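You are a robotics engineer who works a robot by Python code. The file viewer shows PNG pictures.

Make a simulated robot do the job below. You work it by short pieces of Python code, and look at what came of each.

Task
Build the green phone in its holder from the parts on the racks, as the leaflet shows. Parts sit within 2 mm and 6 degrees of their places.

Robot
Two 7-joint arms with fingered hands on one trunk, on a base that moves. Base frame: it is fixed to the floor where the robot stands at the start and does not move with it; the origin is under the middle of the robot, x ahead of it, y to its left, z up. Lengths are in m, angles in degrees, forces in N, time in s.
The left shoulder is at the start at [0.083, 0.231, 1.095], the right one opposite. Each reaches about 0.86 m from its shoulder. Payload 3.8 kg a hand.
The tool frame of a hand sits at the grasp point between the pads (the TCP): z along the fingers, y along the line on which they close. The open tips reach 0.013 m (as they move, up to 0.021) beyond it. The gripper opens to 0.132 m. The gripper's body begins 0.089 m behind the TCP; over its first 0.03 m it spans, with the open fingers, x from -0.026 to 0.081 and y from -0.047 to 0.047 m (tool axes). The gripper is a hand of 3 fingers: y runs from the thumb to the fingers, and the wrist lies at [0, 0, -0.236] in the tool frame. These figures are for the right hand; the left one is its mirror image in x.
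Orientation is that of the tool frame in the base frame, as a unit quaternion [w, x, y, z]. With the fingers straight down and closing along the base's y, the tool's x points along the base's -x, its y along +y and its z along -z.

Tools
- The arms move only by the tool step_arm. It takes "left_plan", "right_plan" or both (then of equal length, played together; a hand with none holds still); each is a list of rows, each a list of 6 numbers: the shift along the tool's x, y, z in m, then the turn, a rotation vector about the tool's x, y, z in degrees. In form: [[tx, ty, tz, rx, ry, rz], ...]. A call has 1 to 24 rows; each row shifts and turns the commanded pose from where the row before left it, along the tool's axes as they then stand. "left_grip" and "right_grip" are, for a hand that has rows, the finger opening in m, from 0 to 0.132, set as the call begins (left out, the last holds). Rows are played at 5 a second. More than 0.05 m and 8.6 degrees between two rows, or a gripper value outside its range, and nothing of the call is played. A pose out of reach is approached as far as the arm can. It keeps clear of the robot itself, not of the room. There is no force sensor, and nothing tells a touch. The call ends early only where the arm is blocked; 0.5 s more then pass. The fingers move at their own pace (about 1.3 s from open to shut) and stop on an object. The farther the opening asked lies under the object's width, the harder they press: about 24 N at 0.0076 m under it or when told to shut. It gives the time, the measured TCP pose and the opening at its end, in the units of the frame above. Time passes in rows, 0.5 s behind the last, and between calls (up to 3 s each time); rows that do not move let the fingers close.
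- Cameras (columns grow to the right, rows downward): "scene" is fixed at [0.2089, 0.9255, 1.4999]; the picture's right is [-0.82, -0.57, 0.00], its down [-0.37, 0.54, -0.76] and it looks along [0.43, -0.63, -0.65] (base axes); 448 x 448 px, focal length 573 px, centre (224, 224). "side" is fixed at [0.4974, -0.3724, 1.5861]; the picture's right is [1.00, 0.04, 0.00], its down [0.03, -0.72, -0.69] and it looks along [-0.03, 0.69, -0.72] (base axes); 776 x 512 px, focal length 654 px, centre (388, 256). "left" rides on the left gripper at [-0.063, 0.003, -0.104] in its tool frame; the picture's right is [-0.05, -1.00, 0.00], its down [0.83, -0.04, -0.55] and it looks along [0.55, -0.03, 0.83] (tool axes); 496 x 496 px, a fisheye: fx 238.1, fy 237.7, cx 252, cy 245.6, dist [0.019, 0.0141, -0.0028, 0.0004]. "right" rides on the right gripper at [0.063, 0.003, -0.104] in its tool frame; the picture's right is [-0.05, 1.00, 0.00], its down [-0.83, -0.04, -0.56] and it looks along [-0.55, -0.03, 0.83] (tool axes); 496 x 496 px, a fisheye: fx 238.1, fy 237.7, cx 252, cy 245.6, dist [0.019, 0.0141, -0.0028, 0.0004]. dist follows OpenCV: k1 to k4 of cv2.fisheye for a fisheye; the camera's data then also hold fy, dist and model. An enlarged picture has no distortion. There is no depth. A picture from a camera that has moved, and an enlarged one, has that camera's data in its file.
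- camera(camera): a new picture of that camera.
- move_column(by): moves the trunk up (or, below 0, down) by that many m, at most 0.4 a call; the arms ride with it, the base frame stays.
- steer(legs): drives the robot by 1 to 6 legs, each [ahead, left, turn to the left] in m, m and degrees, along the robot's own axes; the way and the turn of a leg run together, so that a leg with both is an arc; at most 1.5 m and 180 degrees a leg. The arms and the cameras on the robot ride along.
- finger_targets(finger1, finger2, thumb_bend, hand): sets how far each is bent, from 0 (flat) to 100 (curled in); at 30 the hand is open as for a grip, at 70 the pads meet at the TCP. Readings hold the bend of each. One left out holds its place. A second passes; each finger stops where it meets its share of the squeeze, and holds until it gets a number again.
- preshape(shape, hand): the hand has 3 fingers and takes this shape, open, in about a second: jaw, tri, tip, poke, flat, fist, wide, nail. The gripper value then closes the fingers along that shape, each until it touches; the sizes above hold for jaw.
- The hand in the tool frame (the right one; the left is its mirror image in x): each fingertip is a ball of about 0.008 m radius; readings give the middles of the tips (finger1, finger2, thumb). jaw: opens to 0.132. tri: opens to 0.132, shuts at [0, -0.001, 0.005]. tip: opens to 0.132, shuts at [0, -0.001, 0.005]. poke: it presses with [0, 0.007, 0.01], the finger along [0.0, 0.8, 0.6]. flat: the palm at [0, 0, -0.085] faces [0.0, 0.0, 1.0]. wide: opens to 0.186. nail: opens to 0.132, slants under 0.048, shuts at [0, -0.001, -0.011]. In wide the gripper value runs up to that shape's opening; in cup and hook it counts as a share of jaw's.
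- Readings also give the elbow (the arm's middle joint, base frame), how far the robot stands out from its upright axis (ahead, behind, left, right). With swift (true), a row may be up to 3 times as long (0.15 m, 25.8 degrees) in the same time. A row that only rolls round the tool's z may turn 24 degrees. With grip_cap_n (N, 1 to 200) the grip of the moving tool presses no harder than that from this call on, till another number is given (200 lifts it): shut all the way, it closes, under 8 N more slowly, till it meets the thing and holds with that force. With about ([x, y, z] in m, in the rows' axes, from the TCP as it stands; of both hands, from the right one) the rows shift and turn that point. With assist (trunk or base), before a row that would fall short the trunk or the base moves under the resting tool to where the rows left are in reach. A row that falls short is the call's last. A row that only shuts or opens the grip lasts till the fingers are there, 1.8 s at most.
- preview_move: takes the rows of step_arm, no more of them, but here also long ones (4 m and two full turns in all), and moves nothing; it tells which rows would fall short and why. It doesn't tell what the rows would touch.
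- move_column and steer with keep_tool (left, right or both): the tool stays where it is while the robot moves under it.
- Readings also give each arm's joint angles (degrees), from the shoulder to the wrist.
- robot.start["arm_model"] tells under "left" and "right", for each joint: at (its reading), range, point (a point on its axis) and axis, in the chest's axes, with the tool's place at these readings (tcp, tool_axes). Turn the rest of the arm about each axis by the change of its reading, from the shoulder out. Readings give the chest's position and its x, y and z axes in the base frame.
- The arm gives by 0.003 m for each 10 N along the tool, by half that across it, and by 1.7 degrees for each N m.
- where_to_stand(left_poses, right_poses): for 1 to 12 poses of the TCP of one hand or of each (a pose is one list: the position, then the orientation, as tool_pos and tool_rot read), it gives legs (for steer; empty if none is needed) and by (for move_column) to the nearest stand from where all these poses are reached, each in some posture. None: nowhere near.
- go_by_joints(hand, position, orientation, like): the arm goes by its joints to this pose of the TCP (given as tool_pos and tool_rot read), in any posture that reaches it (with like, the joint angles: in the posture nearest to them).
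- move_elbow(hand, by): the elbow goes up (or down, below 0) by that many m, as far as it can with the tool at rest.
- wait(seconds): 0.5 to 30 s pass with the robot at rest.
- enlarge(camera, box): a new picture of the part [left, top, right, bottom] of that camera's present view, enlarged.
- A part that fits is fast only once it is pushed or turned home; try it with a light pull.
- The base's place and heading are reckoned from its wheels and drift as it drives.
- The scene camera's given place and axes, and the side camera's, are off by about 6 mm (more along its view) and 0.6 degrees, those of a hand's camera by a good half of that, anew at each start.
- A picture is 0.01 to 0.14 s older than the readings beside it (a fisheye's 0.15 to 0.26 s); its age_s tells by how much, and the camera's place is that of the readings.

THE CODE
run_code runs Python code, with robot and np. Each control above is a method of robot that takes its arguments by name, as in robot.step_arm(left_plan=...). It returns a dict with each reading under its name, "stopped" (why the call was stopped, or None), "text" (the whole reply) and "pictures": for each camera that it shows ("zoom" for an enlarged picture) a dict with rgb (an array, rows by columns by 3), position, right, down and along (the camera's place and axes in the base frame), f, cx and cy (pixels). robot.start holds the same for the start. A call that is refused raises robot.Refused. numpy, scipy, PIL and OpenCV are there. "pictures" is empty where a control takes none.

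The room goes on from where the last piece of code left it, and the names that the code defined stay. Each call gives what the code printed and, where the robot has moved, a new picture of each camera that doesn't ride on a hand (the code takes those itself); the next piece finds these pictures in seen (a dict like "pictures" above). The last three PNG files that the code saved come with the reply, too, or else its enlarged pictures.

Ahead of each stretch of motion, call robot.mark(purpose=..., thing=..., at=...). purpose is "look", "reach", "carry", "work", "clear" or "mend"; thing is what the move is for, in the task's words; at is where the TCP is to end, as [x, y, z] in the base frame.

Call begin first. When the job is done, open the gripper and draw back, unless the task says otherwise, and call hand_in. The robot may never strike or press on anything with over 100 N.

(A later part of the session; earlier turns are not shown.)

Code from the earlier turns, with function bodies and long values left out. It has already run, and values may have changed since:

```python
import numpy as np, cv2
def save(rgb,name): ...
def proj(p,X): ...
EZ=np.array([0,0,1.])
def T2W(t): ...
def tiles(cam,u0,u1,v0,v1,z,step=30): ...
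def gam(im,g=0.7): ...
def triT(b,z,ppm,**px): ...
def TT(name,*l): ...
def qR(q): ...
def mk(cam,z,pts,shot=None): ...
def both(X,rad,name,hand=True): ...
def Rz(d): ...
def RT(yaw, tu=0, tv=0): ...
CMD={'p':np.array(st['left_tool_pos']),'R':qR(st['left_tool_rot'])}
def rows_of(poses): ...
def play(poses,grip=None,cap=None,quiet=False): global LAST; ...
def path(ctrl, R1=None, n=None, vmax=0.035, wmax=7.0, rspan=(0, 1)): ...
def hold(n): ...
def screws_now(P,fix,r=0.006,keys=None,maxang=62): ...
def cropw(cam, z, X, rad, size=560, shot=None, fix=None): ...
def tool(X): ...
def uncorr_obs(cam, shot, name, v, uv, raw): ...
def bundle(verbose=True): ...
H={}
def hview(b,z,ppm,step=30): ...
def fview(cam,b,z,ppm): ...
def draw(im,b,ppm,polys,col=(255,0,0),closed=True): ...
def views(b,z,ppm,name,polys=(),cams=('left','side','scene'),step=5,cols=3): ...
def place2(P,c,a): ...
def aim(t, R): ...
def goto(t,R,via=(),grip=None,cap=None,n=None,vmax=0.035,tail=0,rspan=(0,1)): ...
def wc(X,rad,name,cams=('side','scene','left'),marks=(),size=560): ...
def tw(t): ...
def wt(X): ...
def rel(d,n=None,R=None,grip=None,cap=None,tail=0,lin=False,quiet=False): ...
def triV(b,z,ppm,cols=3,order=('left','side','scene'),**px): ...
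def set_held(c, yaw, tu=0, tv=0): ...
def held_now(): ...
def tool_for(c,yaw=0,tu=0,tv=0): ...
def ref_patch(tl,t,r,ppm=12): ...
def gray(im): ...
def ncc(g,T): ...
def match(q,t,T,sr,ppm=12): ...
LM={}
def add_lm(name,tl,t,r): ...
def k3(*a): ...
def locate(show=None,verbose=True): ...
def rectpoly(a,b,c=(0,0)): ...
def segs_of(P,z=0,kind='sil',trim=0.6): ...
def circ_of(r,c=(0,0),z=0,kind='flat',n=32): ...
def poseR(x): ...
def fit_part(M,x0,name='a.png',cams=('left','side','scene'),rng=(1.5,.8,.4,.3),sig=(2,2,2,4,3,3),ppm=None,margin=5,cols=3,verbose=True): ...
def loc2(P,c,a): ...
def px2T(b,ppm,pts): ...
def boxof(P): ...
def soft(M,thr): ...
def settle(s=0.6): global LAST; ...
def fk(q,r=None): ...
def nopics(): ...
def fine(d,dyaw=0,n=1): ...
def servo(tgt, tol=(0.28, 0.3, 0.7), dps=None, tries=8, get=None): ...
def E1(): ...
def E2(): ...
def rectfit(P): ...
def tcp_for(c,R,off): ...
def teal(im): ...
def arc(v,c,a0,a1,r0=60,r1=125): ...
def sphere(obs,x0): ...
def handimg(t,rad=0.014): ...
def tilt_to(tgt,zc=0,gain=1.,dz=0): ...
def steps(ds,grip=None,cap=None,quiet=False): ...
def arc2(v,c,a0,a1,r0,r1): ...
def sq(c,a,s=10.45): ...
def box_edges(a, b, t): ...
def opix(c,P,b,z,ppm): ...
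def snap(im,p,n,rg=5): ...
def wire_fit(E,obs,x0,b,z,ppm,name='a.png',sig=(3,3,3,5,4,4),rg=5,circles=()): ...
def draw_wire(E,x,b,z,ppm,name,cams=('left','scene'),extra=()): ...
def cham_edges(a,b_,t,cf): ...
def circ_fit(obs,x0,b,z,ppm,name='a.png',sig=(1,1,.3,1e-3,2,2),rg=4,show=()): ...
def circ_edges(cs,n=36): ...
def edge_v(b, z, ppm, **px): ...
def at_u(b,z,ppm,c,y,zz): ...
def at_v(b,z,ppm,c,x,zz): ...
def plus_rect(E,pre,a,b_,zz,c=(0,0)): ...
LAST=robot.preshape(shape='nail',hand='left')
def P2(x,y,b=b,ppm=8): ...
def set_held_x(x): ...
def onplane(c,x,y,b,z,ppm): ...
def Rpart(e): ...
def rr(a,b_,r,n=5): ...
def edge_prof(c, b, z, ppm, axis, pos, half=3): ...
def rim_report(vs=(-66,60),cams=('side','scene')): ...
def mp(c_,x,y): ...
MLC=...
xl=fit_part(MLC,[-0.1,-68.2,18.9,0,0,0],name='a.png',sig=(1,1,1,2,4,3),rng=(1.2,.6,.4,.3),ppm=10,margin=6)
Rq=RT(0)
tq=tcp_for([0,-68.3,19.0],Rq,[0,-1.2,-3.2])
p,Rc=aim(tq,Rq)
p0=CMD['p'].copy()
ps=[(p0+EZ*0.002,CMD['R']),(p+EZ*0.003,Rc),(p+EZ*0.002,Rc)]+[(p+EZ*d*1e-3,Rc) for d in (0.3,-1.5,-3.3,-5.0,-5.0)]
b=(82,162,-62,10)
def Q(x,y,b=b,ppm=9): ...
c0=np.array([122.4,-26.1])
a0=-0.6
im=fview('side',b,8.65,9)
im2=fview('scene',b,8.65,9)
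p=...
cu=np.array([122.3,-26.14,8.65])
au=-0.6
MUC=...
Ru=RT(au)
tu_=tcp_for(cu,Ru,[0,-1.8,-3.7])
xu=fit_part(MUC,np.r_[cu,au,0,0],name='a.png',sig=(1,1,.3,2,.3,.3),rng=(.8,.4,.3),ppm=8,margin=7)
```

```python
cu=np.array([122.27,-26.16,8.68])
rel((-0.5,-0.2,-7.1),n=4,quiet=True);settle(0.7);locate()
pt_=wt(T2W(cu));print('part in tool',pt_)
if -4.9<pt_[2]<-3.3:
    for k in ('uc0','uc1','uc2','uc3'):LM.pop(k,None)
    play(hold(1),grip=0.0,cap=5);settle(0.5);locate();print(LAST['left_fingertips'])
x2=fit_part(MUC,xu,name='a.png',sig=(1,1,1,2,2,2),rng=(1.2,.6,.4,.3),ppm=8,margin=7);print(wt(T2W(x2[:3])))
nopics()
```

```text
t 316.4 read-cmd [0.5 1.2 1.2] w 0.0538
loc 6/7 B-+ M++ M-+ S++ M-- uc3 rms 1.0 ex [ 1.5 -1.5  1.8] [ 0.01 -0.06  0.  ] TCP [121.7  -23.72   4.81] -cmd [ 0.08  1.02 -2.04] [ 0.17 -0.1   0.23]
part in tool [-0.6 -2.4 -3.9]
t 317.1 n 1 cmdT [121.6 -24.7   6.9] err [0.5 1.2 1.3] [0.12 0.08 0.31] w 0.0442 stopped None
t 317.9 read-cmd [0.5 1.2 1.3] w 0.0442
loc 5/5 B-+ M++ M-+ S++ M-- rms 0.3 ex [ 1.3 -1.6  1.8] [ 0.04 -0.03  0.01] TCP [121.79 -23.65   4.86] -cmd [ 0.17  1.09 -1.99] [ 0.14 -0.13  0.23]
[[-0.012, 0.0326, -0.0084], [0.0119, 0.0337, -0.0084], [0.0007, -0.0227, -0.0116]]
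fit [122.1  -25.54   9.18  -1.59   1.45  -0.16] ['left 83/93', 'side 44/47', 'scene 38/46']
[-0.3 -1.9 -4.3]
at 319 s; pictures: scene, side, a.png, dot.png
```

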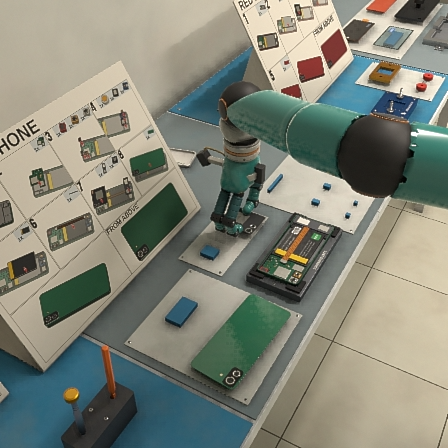

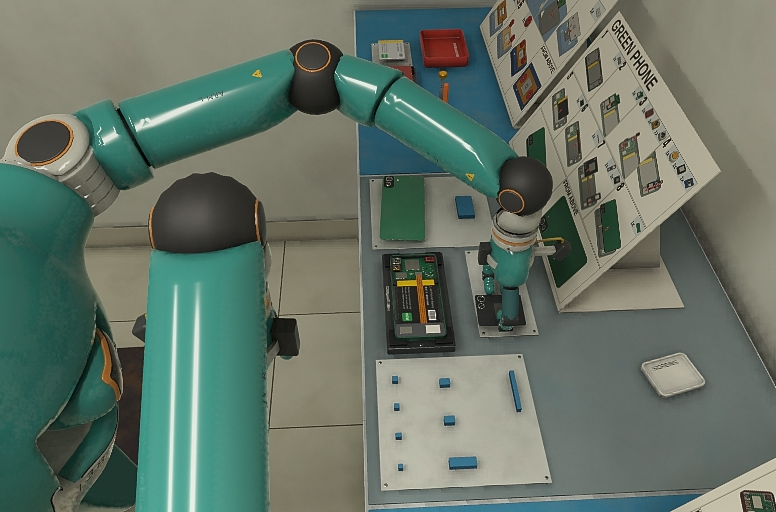

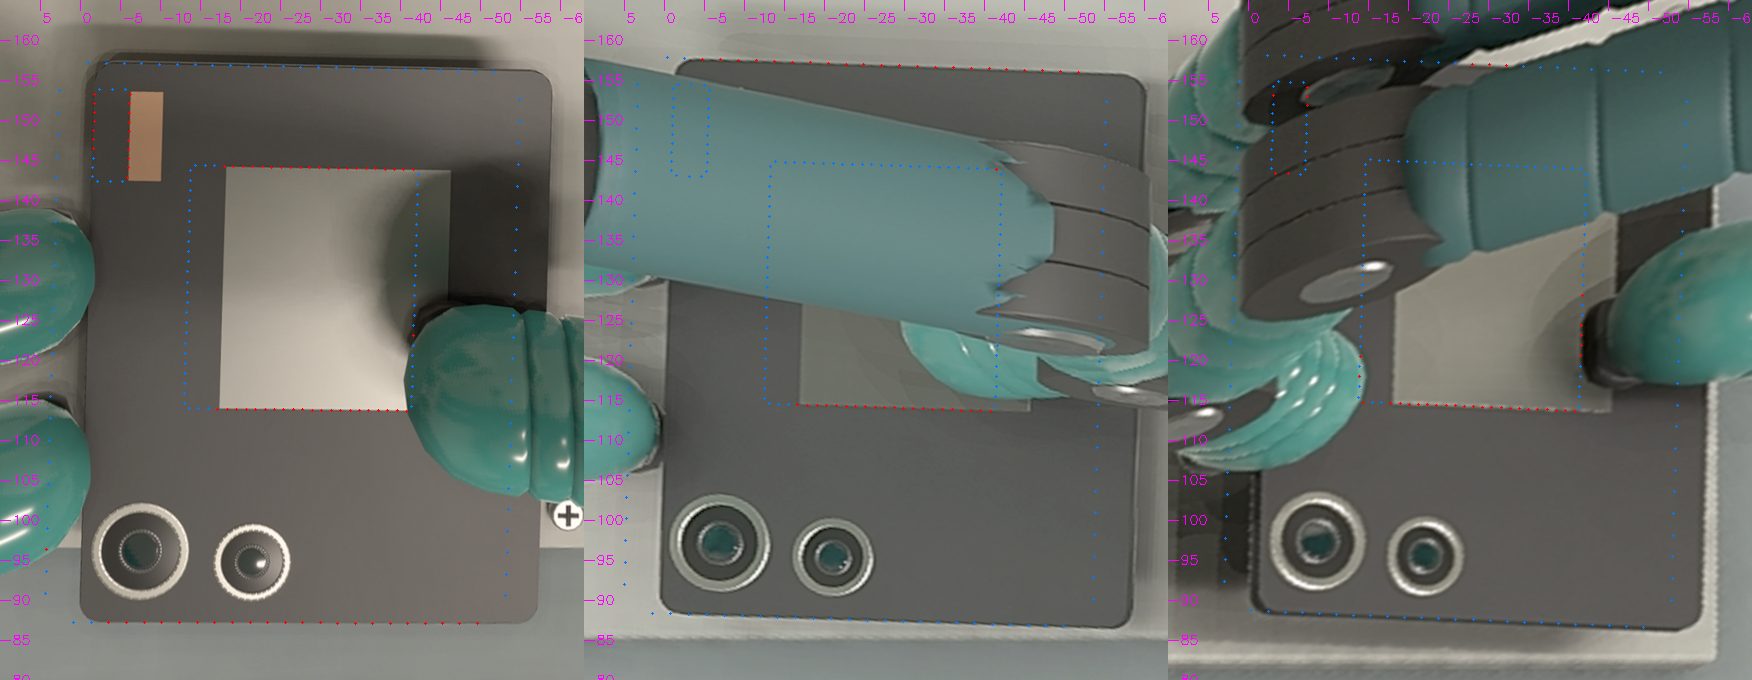

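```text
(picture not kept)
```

```python
robot.mark(purpose='mend',thing='black upper cover',at=list(T2W([122.1,-29.4,13])))
steps([(0,0,2),(0,0,7),(0,-1,10),(0,-2,9),(0,-2,4)],quiet=True)
LAST=robot.preshape(shape='jaw',hand='left');print(LAST['t'],LAST['left_fingertips'])
settle(0.5);locate()
xu=fit_part(MUC,[122.1,-29.9,8.68,-1.5,0,0],name='a.png',sig=(1,1,.3,2,1,1),rng=(1.5,.8,.4,.3),ppm=8,margin=7)
nopics()
```

```text
321.5 [[-0.0115, 0.0698, 0.0065], [0.0123, 0.0679, 0.0069], [0.0003, -0.0716, 0.0045]]
t 322.2 read-cmd [ 1.4 -0.2  0.4] w 0.1308
loc 7/7 B-+ M++ M-+ S+- S++ S-- H- rms 0.3 ex [ 0.5 -0.6  1.9] [ 0.07 -0.07  0.09] TCP [122.19 -29.22  36.79] -cmd [ 0.57  0.52 -2.06] [ 0.15 -0.1   0.26]
fit [122.28 -30.84   8.8   -1.43  -0.08  -0.07] ['left 70/70', 'side 35/37', 'scene 31/38']
at 322 s; pictures: scene, side, a.png, dot.png
```

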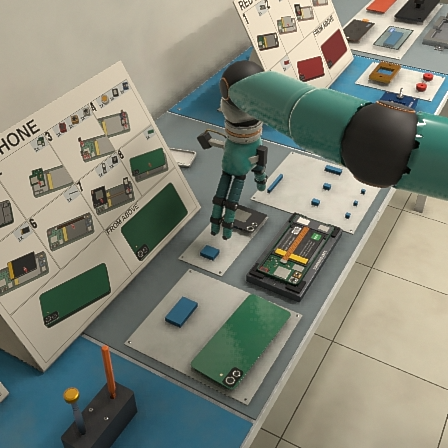

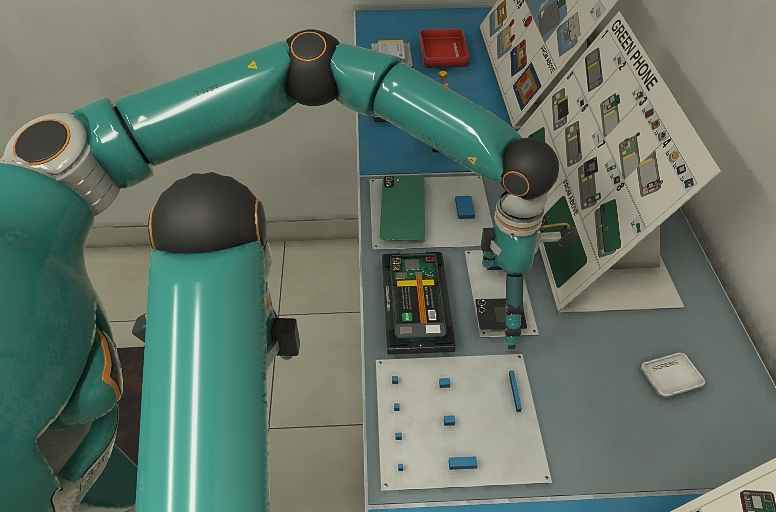

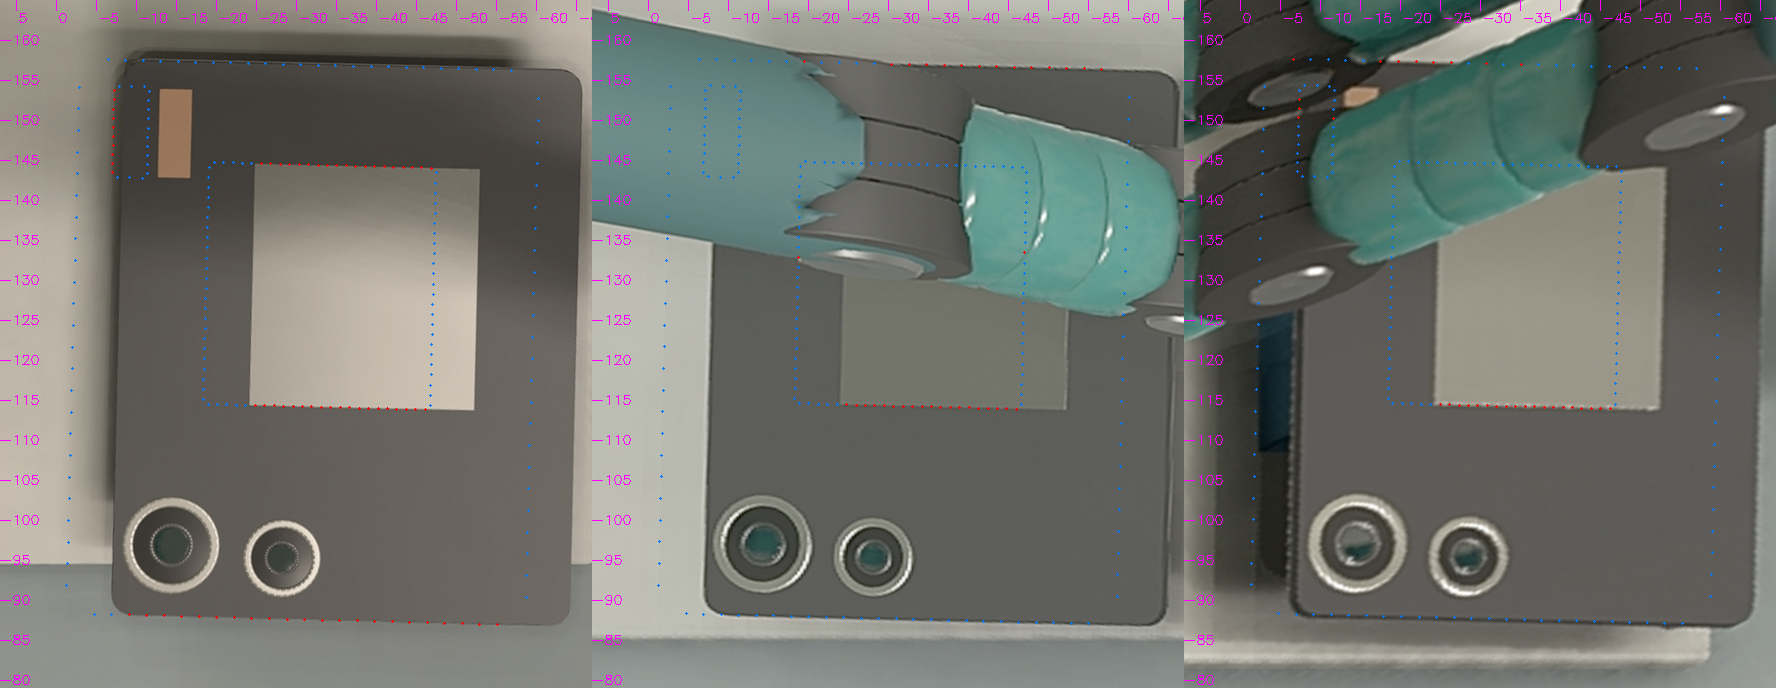

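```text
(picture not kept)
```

```python
xu=fit_part(MUC,[122.15,-36.5,8.7,-1.43,0,0],name=None,sig=(1,1,.3,2,1,1),rng=(1.0,.6,.4,.3),ppm=8,margin=7)
H['dp']=np.array([0.4,0.6,-2.0])
Ru=RT(xu[3]);tu_=tcp_for(xu[:3],Ru,[0,-1.2,4.2]);print(tu_.round(2))
robot.mark(purpose='reach',thing='black upper cover',at=list(T2W(tu_)))
goto(tu_+[0,0,1.0],Ru,via=[tu_+[0,0,22]],grip=0.068,n=6)
settle(0.7);locate();print(LAST['left_fingertips'])
print('part in tool',wt(T2W(xu[:3])))
o1=wc(tw([0,-36,3]),0.016,None,cams=('side','scene','left'),size=420);o2=wc(tw([12,34,3]),0.016,None,cams=('side','scene','left'),size=420)
save(np.vstack([o1['im'],o2['im']]),'a.png')
nopics()
```

```text
fit [122.13 -36.49   8.75  -1.4    0.2   -0.04] ['left 167/192', 'side 75/82', 'scene 93/110']
[122.16 -35.29  12.95]
t 323.8 n 6 cmdT [121.8 -35.9  15.9] err [-0.2  0.1  0.5] [0.15 0.15 0.18] w 0.0708 stopped None
t 324.5 read-cmd [-0.2  0.1  0.6] w 0.0691
loc 6/6 B-+ M++ M-+ S+- S++ H- rms 0.3 ex [ 1.  -0.9  0.9] [ 0.04 -0.08  0.08] TCP [121.9  -35.38  14.61] -cmd [ 0.14  0.51 -1.33] [ 0.3  -0.01  0.17]
[[-0.0114, 0.0415, 0.0047], [0.0118, 0.0419, 0.0056], [-0.0007, -0.0439, 0.004]]
part in tool [-0.3 -1.1  5.9]
at 324 s; pictures: scene, side, a.png, dot.png
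```

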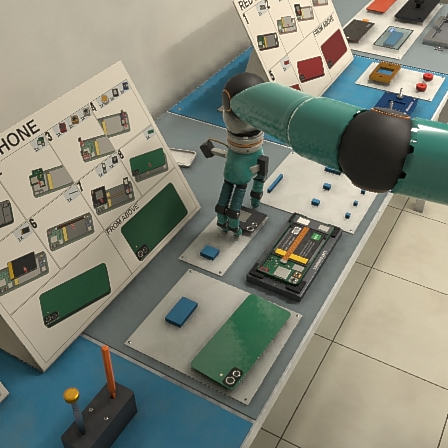

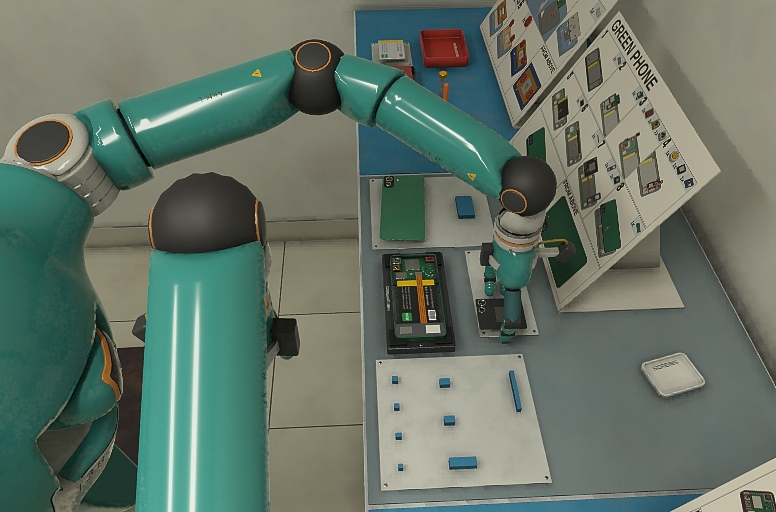

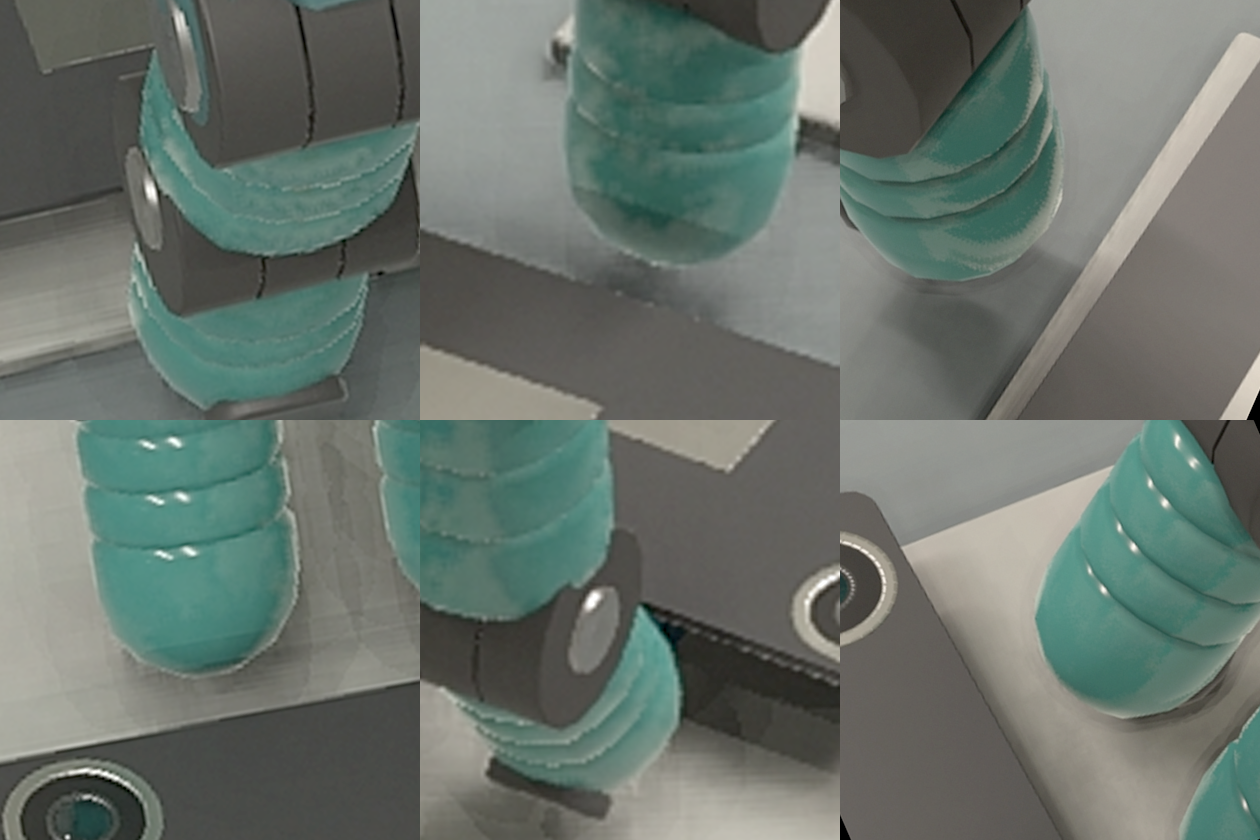

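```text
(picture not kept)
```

```python
def ball_over(tips,offs=(0,-2),rad=0.014,size=400,cams=('side','scene','left')):
    rows=[]
    for tp_ in tips:
        tp_=np.array(tp_,float);o=wc(tw(tp_),rad,None,cams=cams,size=size);ims=[]
        for c_ in cams:
            v=o[c_];im=gam(v['rgb'],.65).copy()
            for dz,col in zip(offs,((255,0,0),(255,255,0))):
                X=tw(tp_+[0,0,dz]);u_,w_=proj(v,X)[0];r_=v['f']*0.008/np.linalg.norm(X-v['position'])
                cv2.circle(im,(int(u_*16),int(w_*16)),int(r_*16),col,1,cv2.LINE_AA,4)
            ims.append(im)
        rows.append(np.hstack(ims))
    save(np.vstack(rows),'a.png')
ball_over([(0,-43.5,4.0),(12,41.8,5.2)])
nopics()
```

```text
at 324 s; pictures: a.png, dot.png
```

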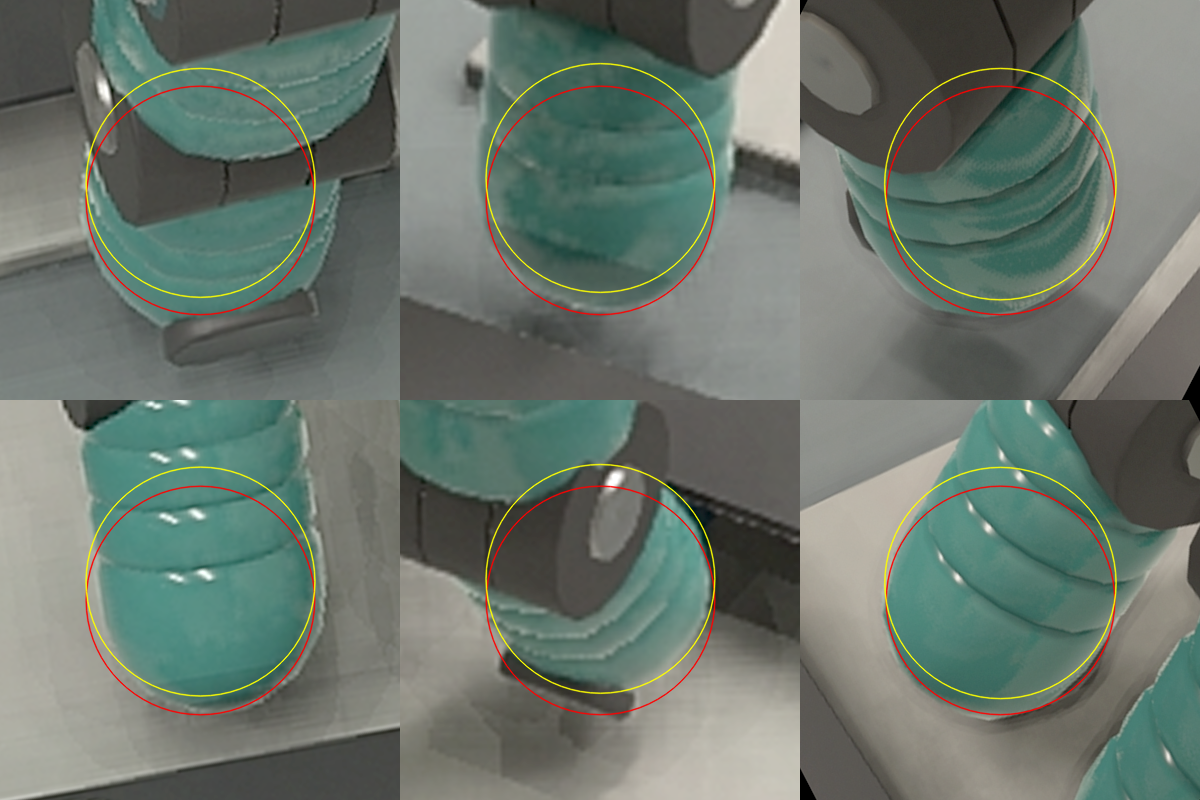

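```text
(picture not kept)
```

```python
play(hold(1),grip=0.0,cap=4);settle(0.5);locate();print(LAST['left_fingertips'])
x2=fit_part(MUC,xu,name='a.png',sig=(1,1,1,2,2,2),rng=(1.5,.8,.4,.3),ppm=8,margin=7);print(wt(T2W(x2[:3])))
nopics()
```

```text
t 325.8 n 1 cmdT [121.8 -35.9  15.9] err [-0.2  0.1  1. ] [0.15 0.15 0.18] w 0.0524 stopped None
t 326.3 read-cmd [-0.   0.9  0.8] w 0.052
loc 6/6 B-+ M++ M-+ S+- S++ H- rms 0.3 ex [ 0.8 -0.9  0.7] [ 0.05 -0.06  0.08] TCP [121.92 -35.28  15.18] -cmd [ 0.16  0.61 -0.77] [ 0.28 -0.03  0.18]
[[-0.0112, 0.0336, 0.0045], [0.0119, 0.0342, 0.0048], [0.0, -0.0343, 0.0048]]
fit [122.07 -37.53   8.79  -1.35   3.73  -0.07] ['left 156/184', 'side 72/76', 'scene 71/81']
[-0.2 -2.3  6.4]
at 326 s; pictures: scene, side, a.png, dot.png
```

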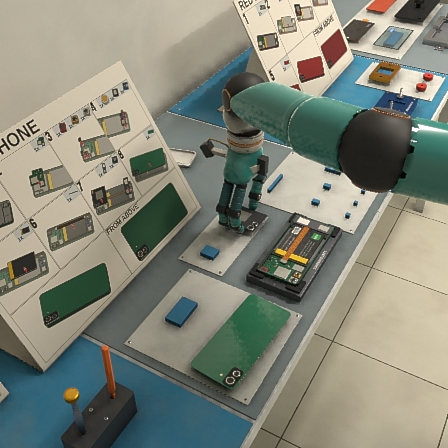

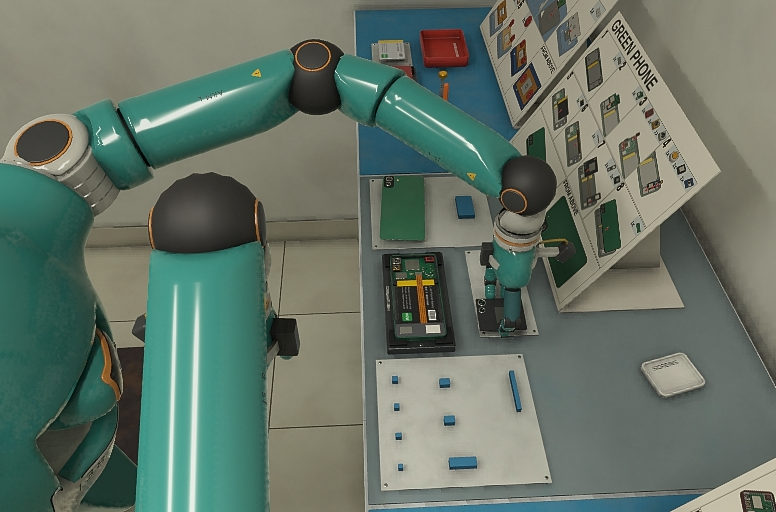

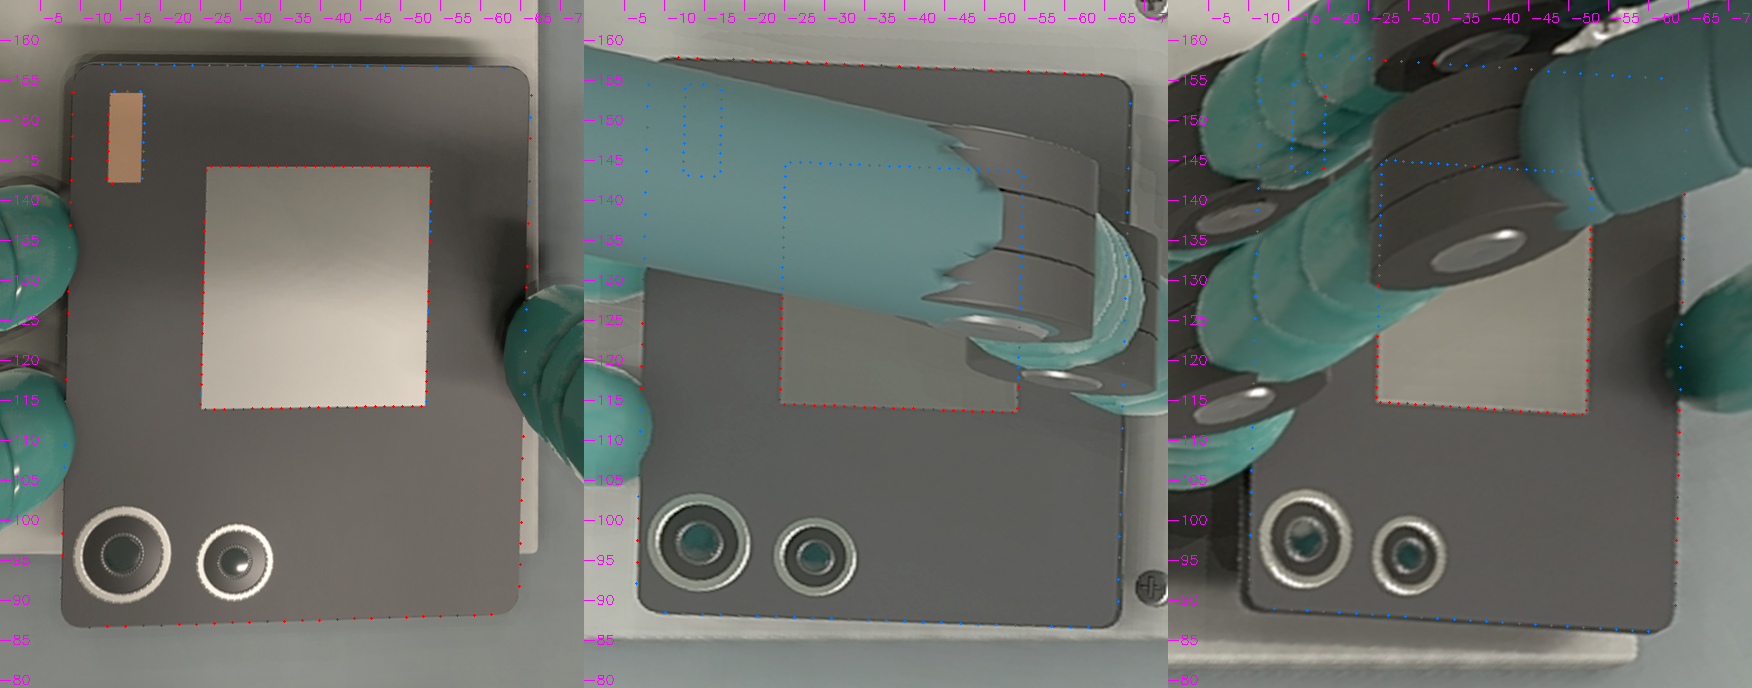

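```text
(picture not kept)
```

```python
import inspect
locate()
x2=fit_part(MUC,x2,'a.png')
o=wc(T2W(np.array([122,-37,9.])),0.055,'b.png',size=620)
```

```text
loc 6/6 B-+ M++ M-+ S+- S++ H- rms 0.3 ex [ 0.8 -0.9  0.7] [ 0.05 -0.06  0.08] TCP [121.92 -35.28  15.18] -cmd [ 0.16  0.61 -0.77] [ 0.28 -0.03  0.18]
fit [122.07 -37.53   8.78  -1.35   3.75  -0.08] ['left 149/185', 'side 74/76', 'scene 71/84']
at 326 s; pictures: a.png, b.png
```

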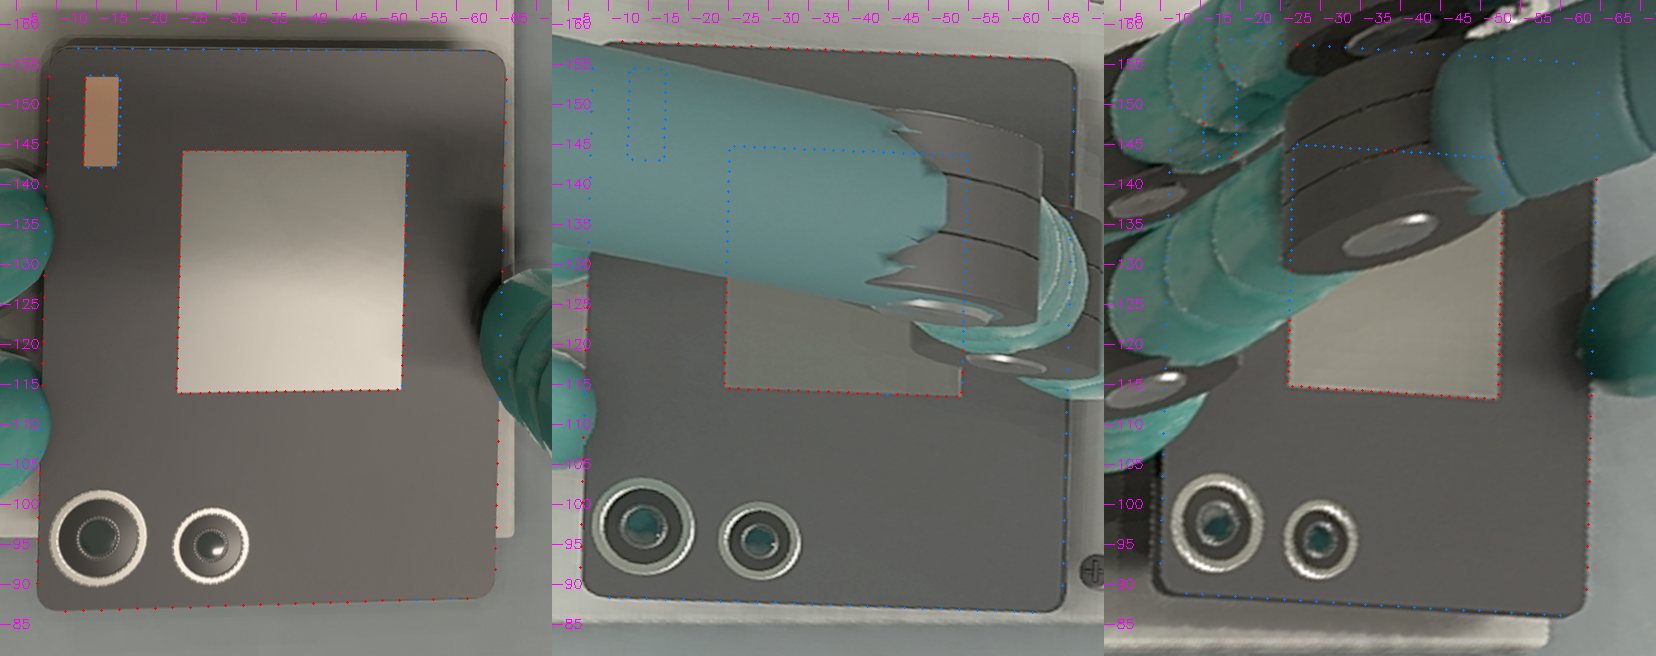

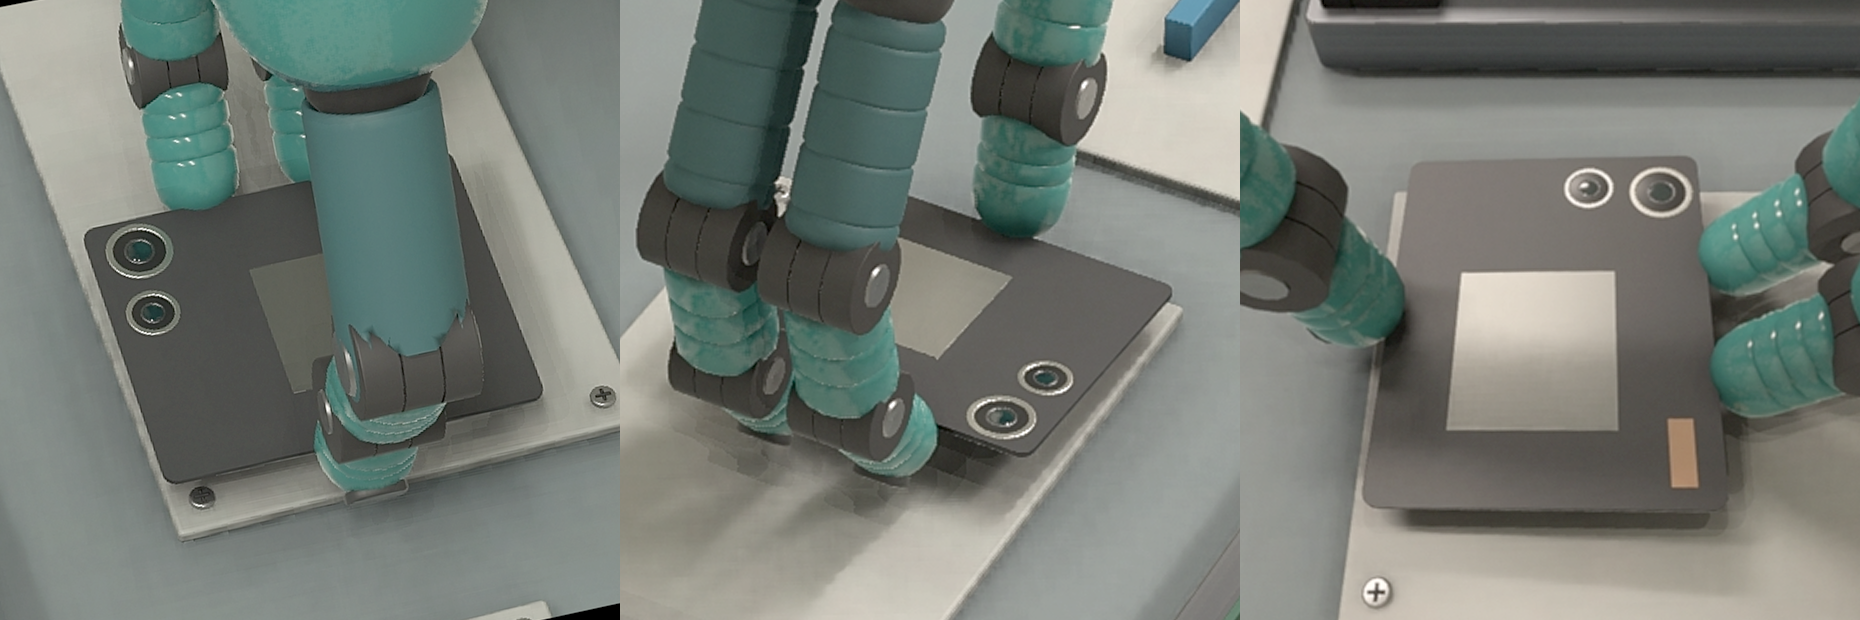

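```python
ball_over([[0,-34.3,4.8],[-11.2,33.6,4.5]],offs=(0,),rad=0.016,size=600)
```

```text
at 326 s; pictures: a.png
```

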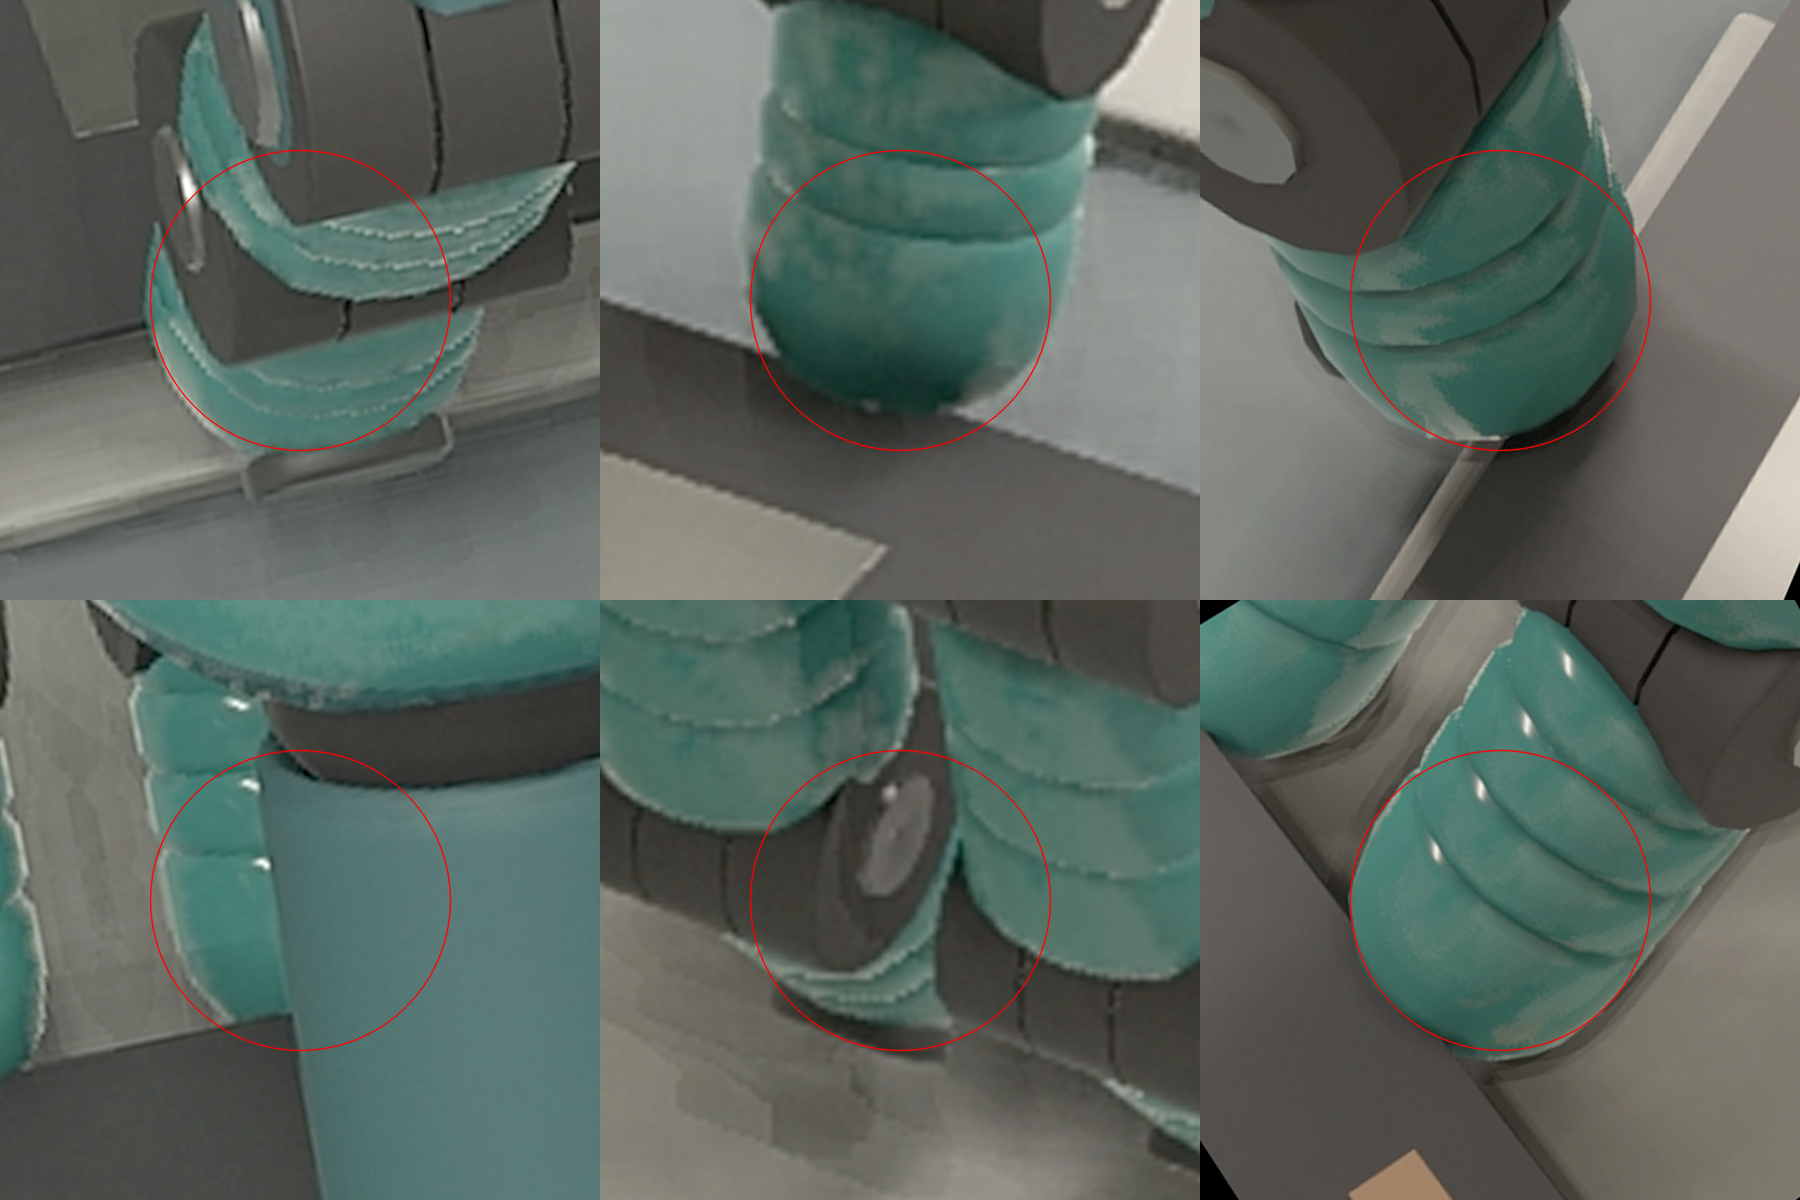

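```python
robot.mark(purpose='mend',thing='black upper cover',at=[float(v) for v in T2W(np.array([122.0,-33.3,12.0]))])
play(hold(1),grip=0.072,cap=4)
settle(0.5);locate()
x2=fit_part(MUC,[122.07,-37.5,8.65,-1.35,0,0],'a.png')
print(LAST['left_fingertips'])
```

```text
t 327.4 n 1 cmdT [121.8 -35.9  15.9] err [1.2 0.3 1.2] [0.15 0.15 0.18] w 0.0704 stopped None
t 327.9 read-cmd [1.2 0.3 1.3] w 0.0706
loc 6/6 B-+ M++ M-+ S+- S++ H- rms 0.3 ex [ 1.  -0.9  0.8] [ 0.04 -0.08  0.07] TCP [121.92 -35.39  14.63] -cmd [ 0.16  0.5  -1.31] [ 0.3  -0.01  0.17]
fit [122.07 -37.31   8.77  -1.41   0.01  -0.1 ] ['left 156/194', 'side 81/85', 'scene 66/91']
[[-0.0118, 0.0431, 0.0051], [0.0125, 0.0432, 0.0053], [0.0001, -0.0446, 0.0041]]
at 328 s; pictures: scene, side, a.png
```

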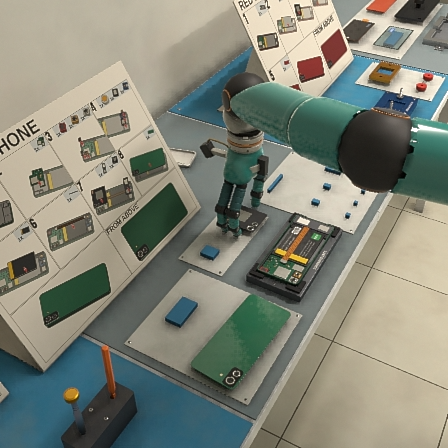

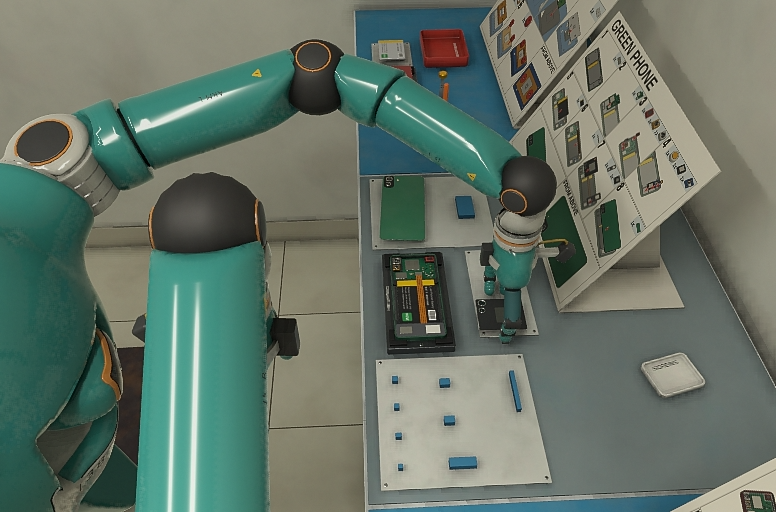

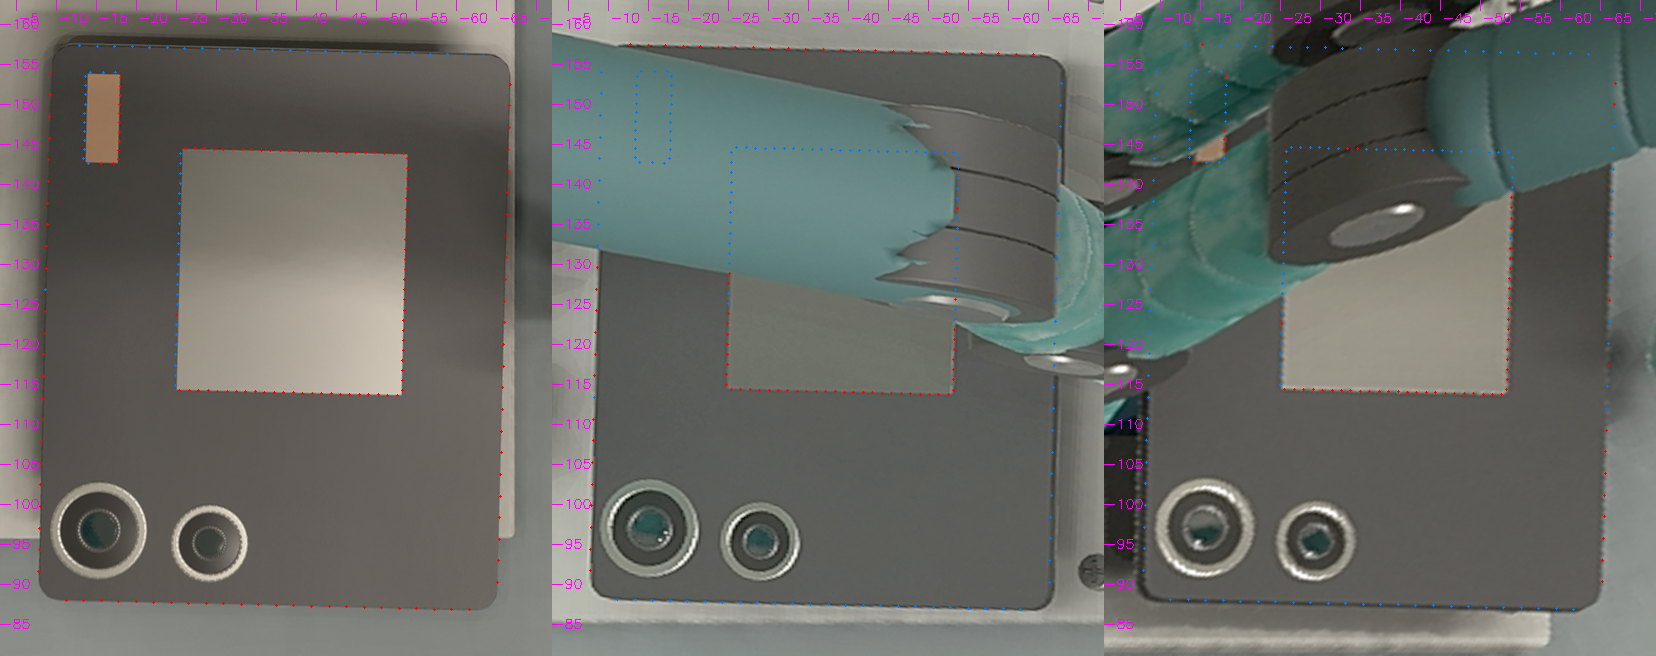

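```python
fine([0,1.8,-2.6],0,1) if False else None
rel([0,1.8,-2.6],n=1,lin=True);settle(0.6);locate()
print(LAST['left_fingertips'])
o=wc(T2W(np.array([122,-37,9.])),0.055,'b.png',size=620)
```

```text
t 328.4 n 1 cmdT [121.8 -34.1  13.3] err [0.6 1.4 1.3] [0.27 0.15 0.3 ] w 0.0706 stopped None
t 329.0 read-cmd [0.5 1.6 1.2] w 0.0708
loc 5/5 B-+ M++ M-+ S++ H- rms 0.3 ex [ 0.6 -1.3  2. ] [ 0.01 -0.03  0.08] TCP [122.72 -32.64  12.07] -cmd [ 0.96  1.45 -1.28] [ 0.39 -0.01  0.19]
[[-0.0115, 0.0443, 0.0051], [0.0125, 0.0432, 0.0053], [0.0001, -0.0446, 0.0041]]
at 329 s; pictures: scene, side, b.png
```

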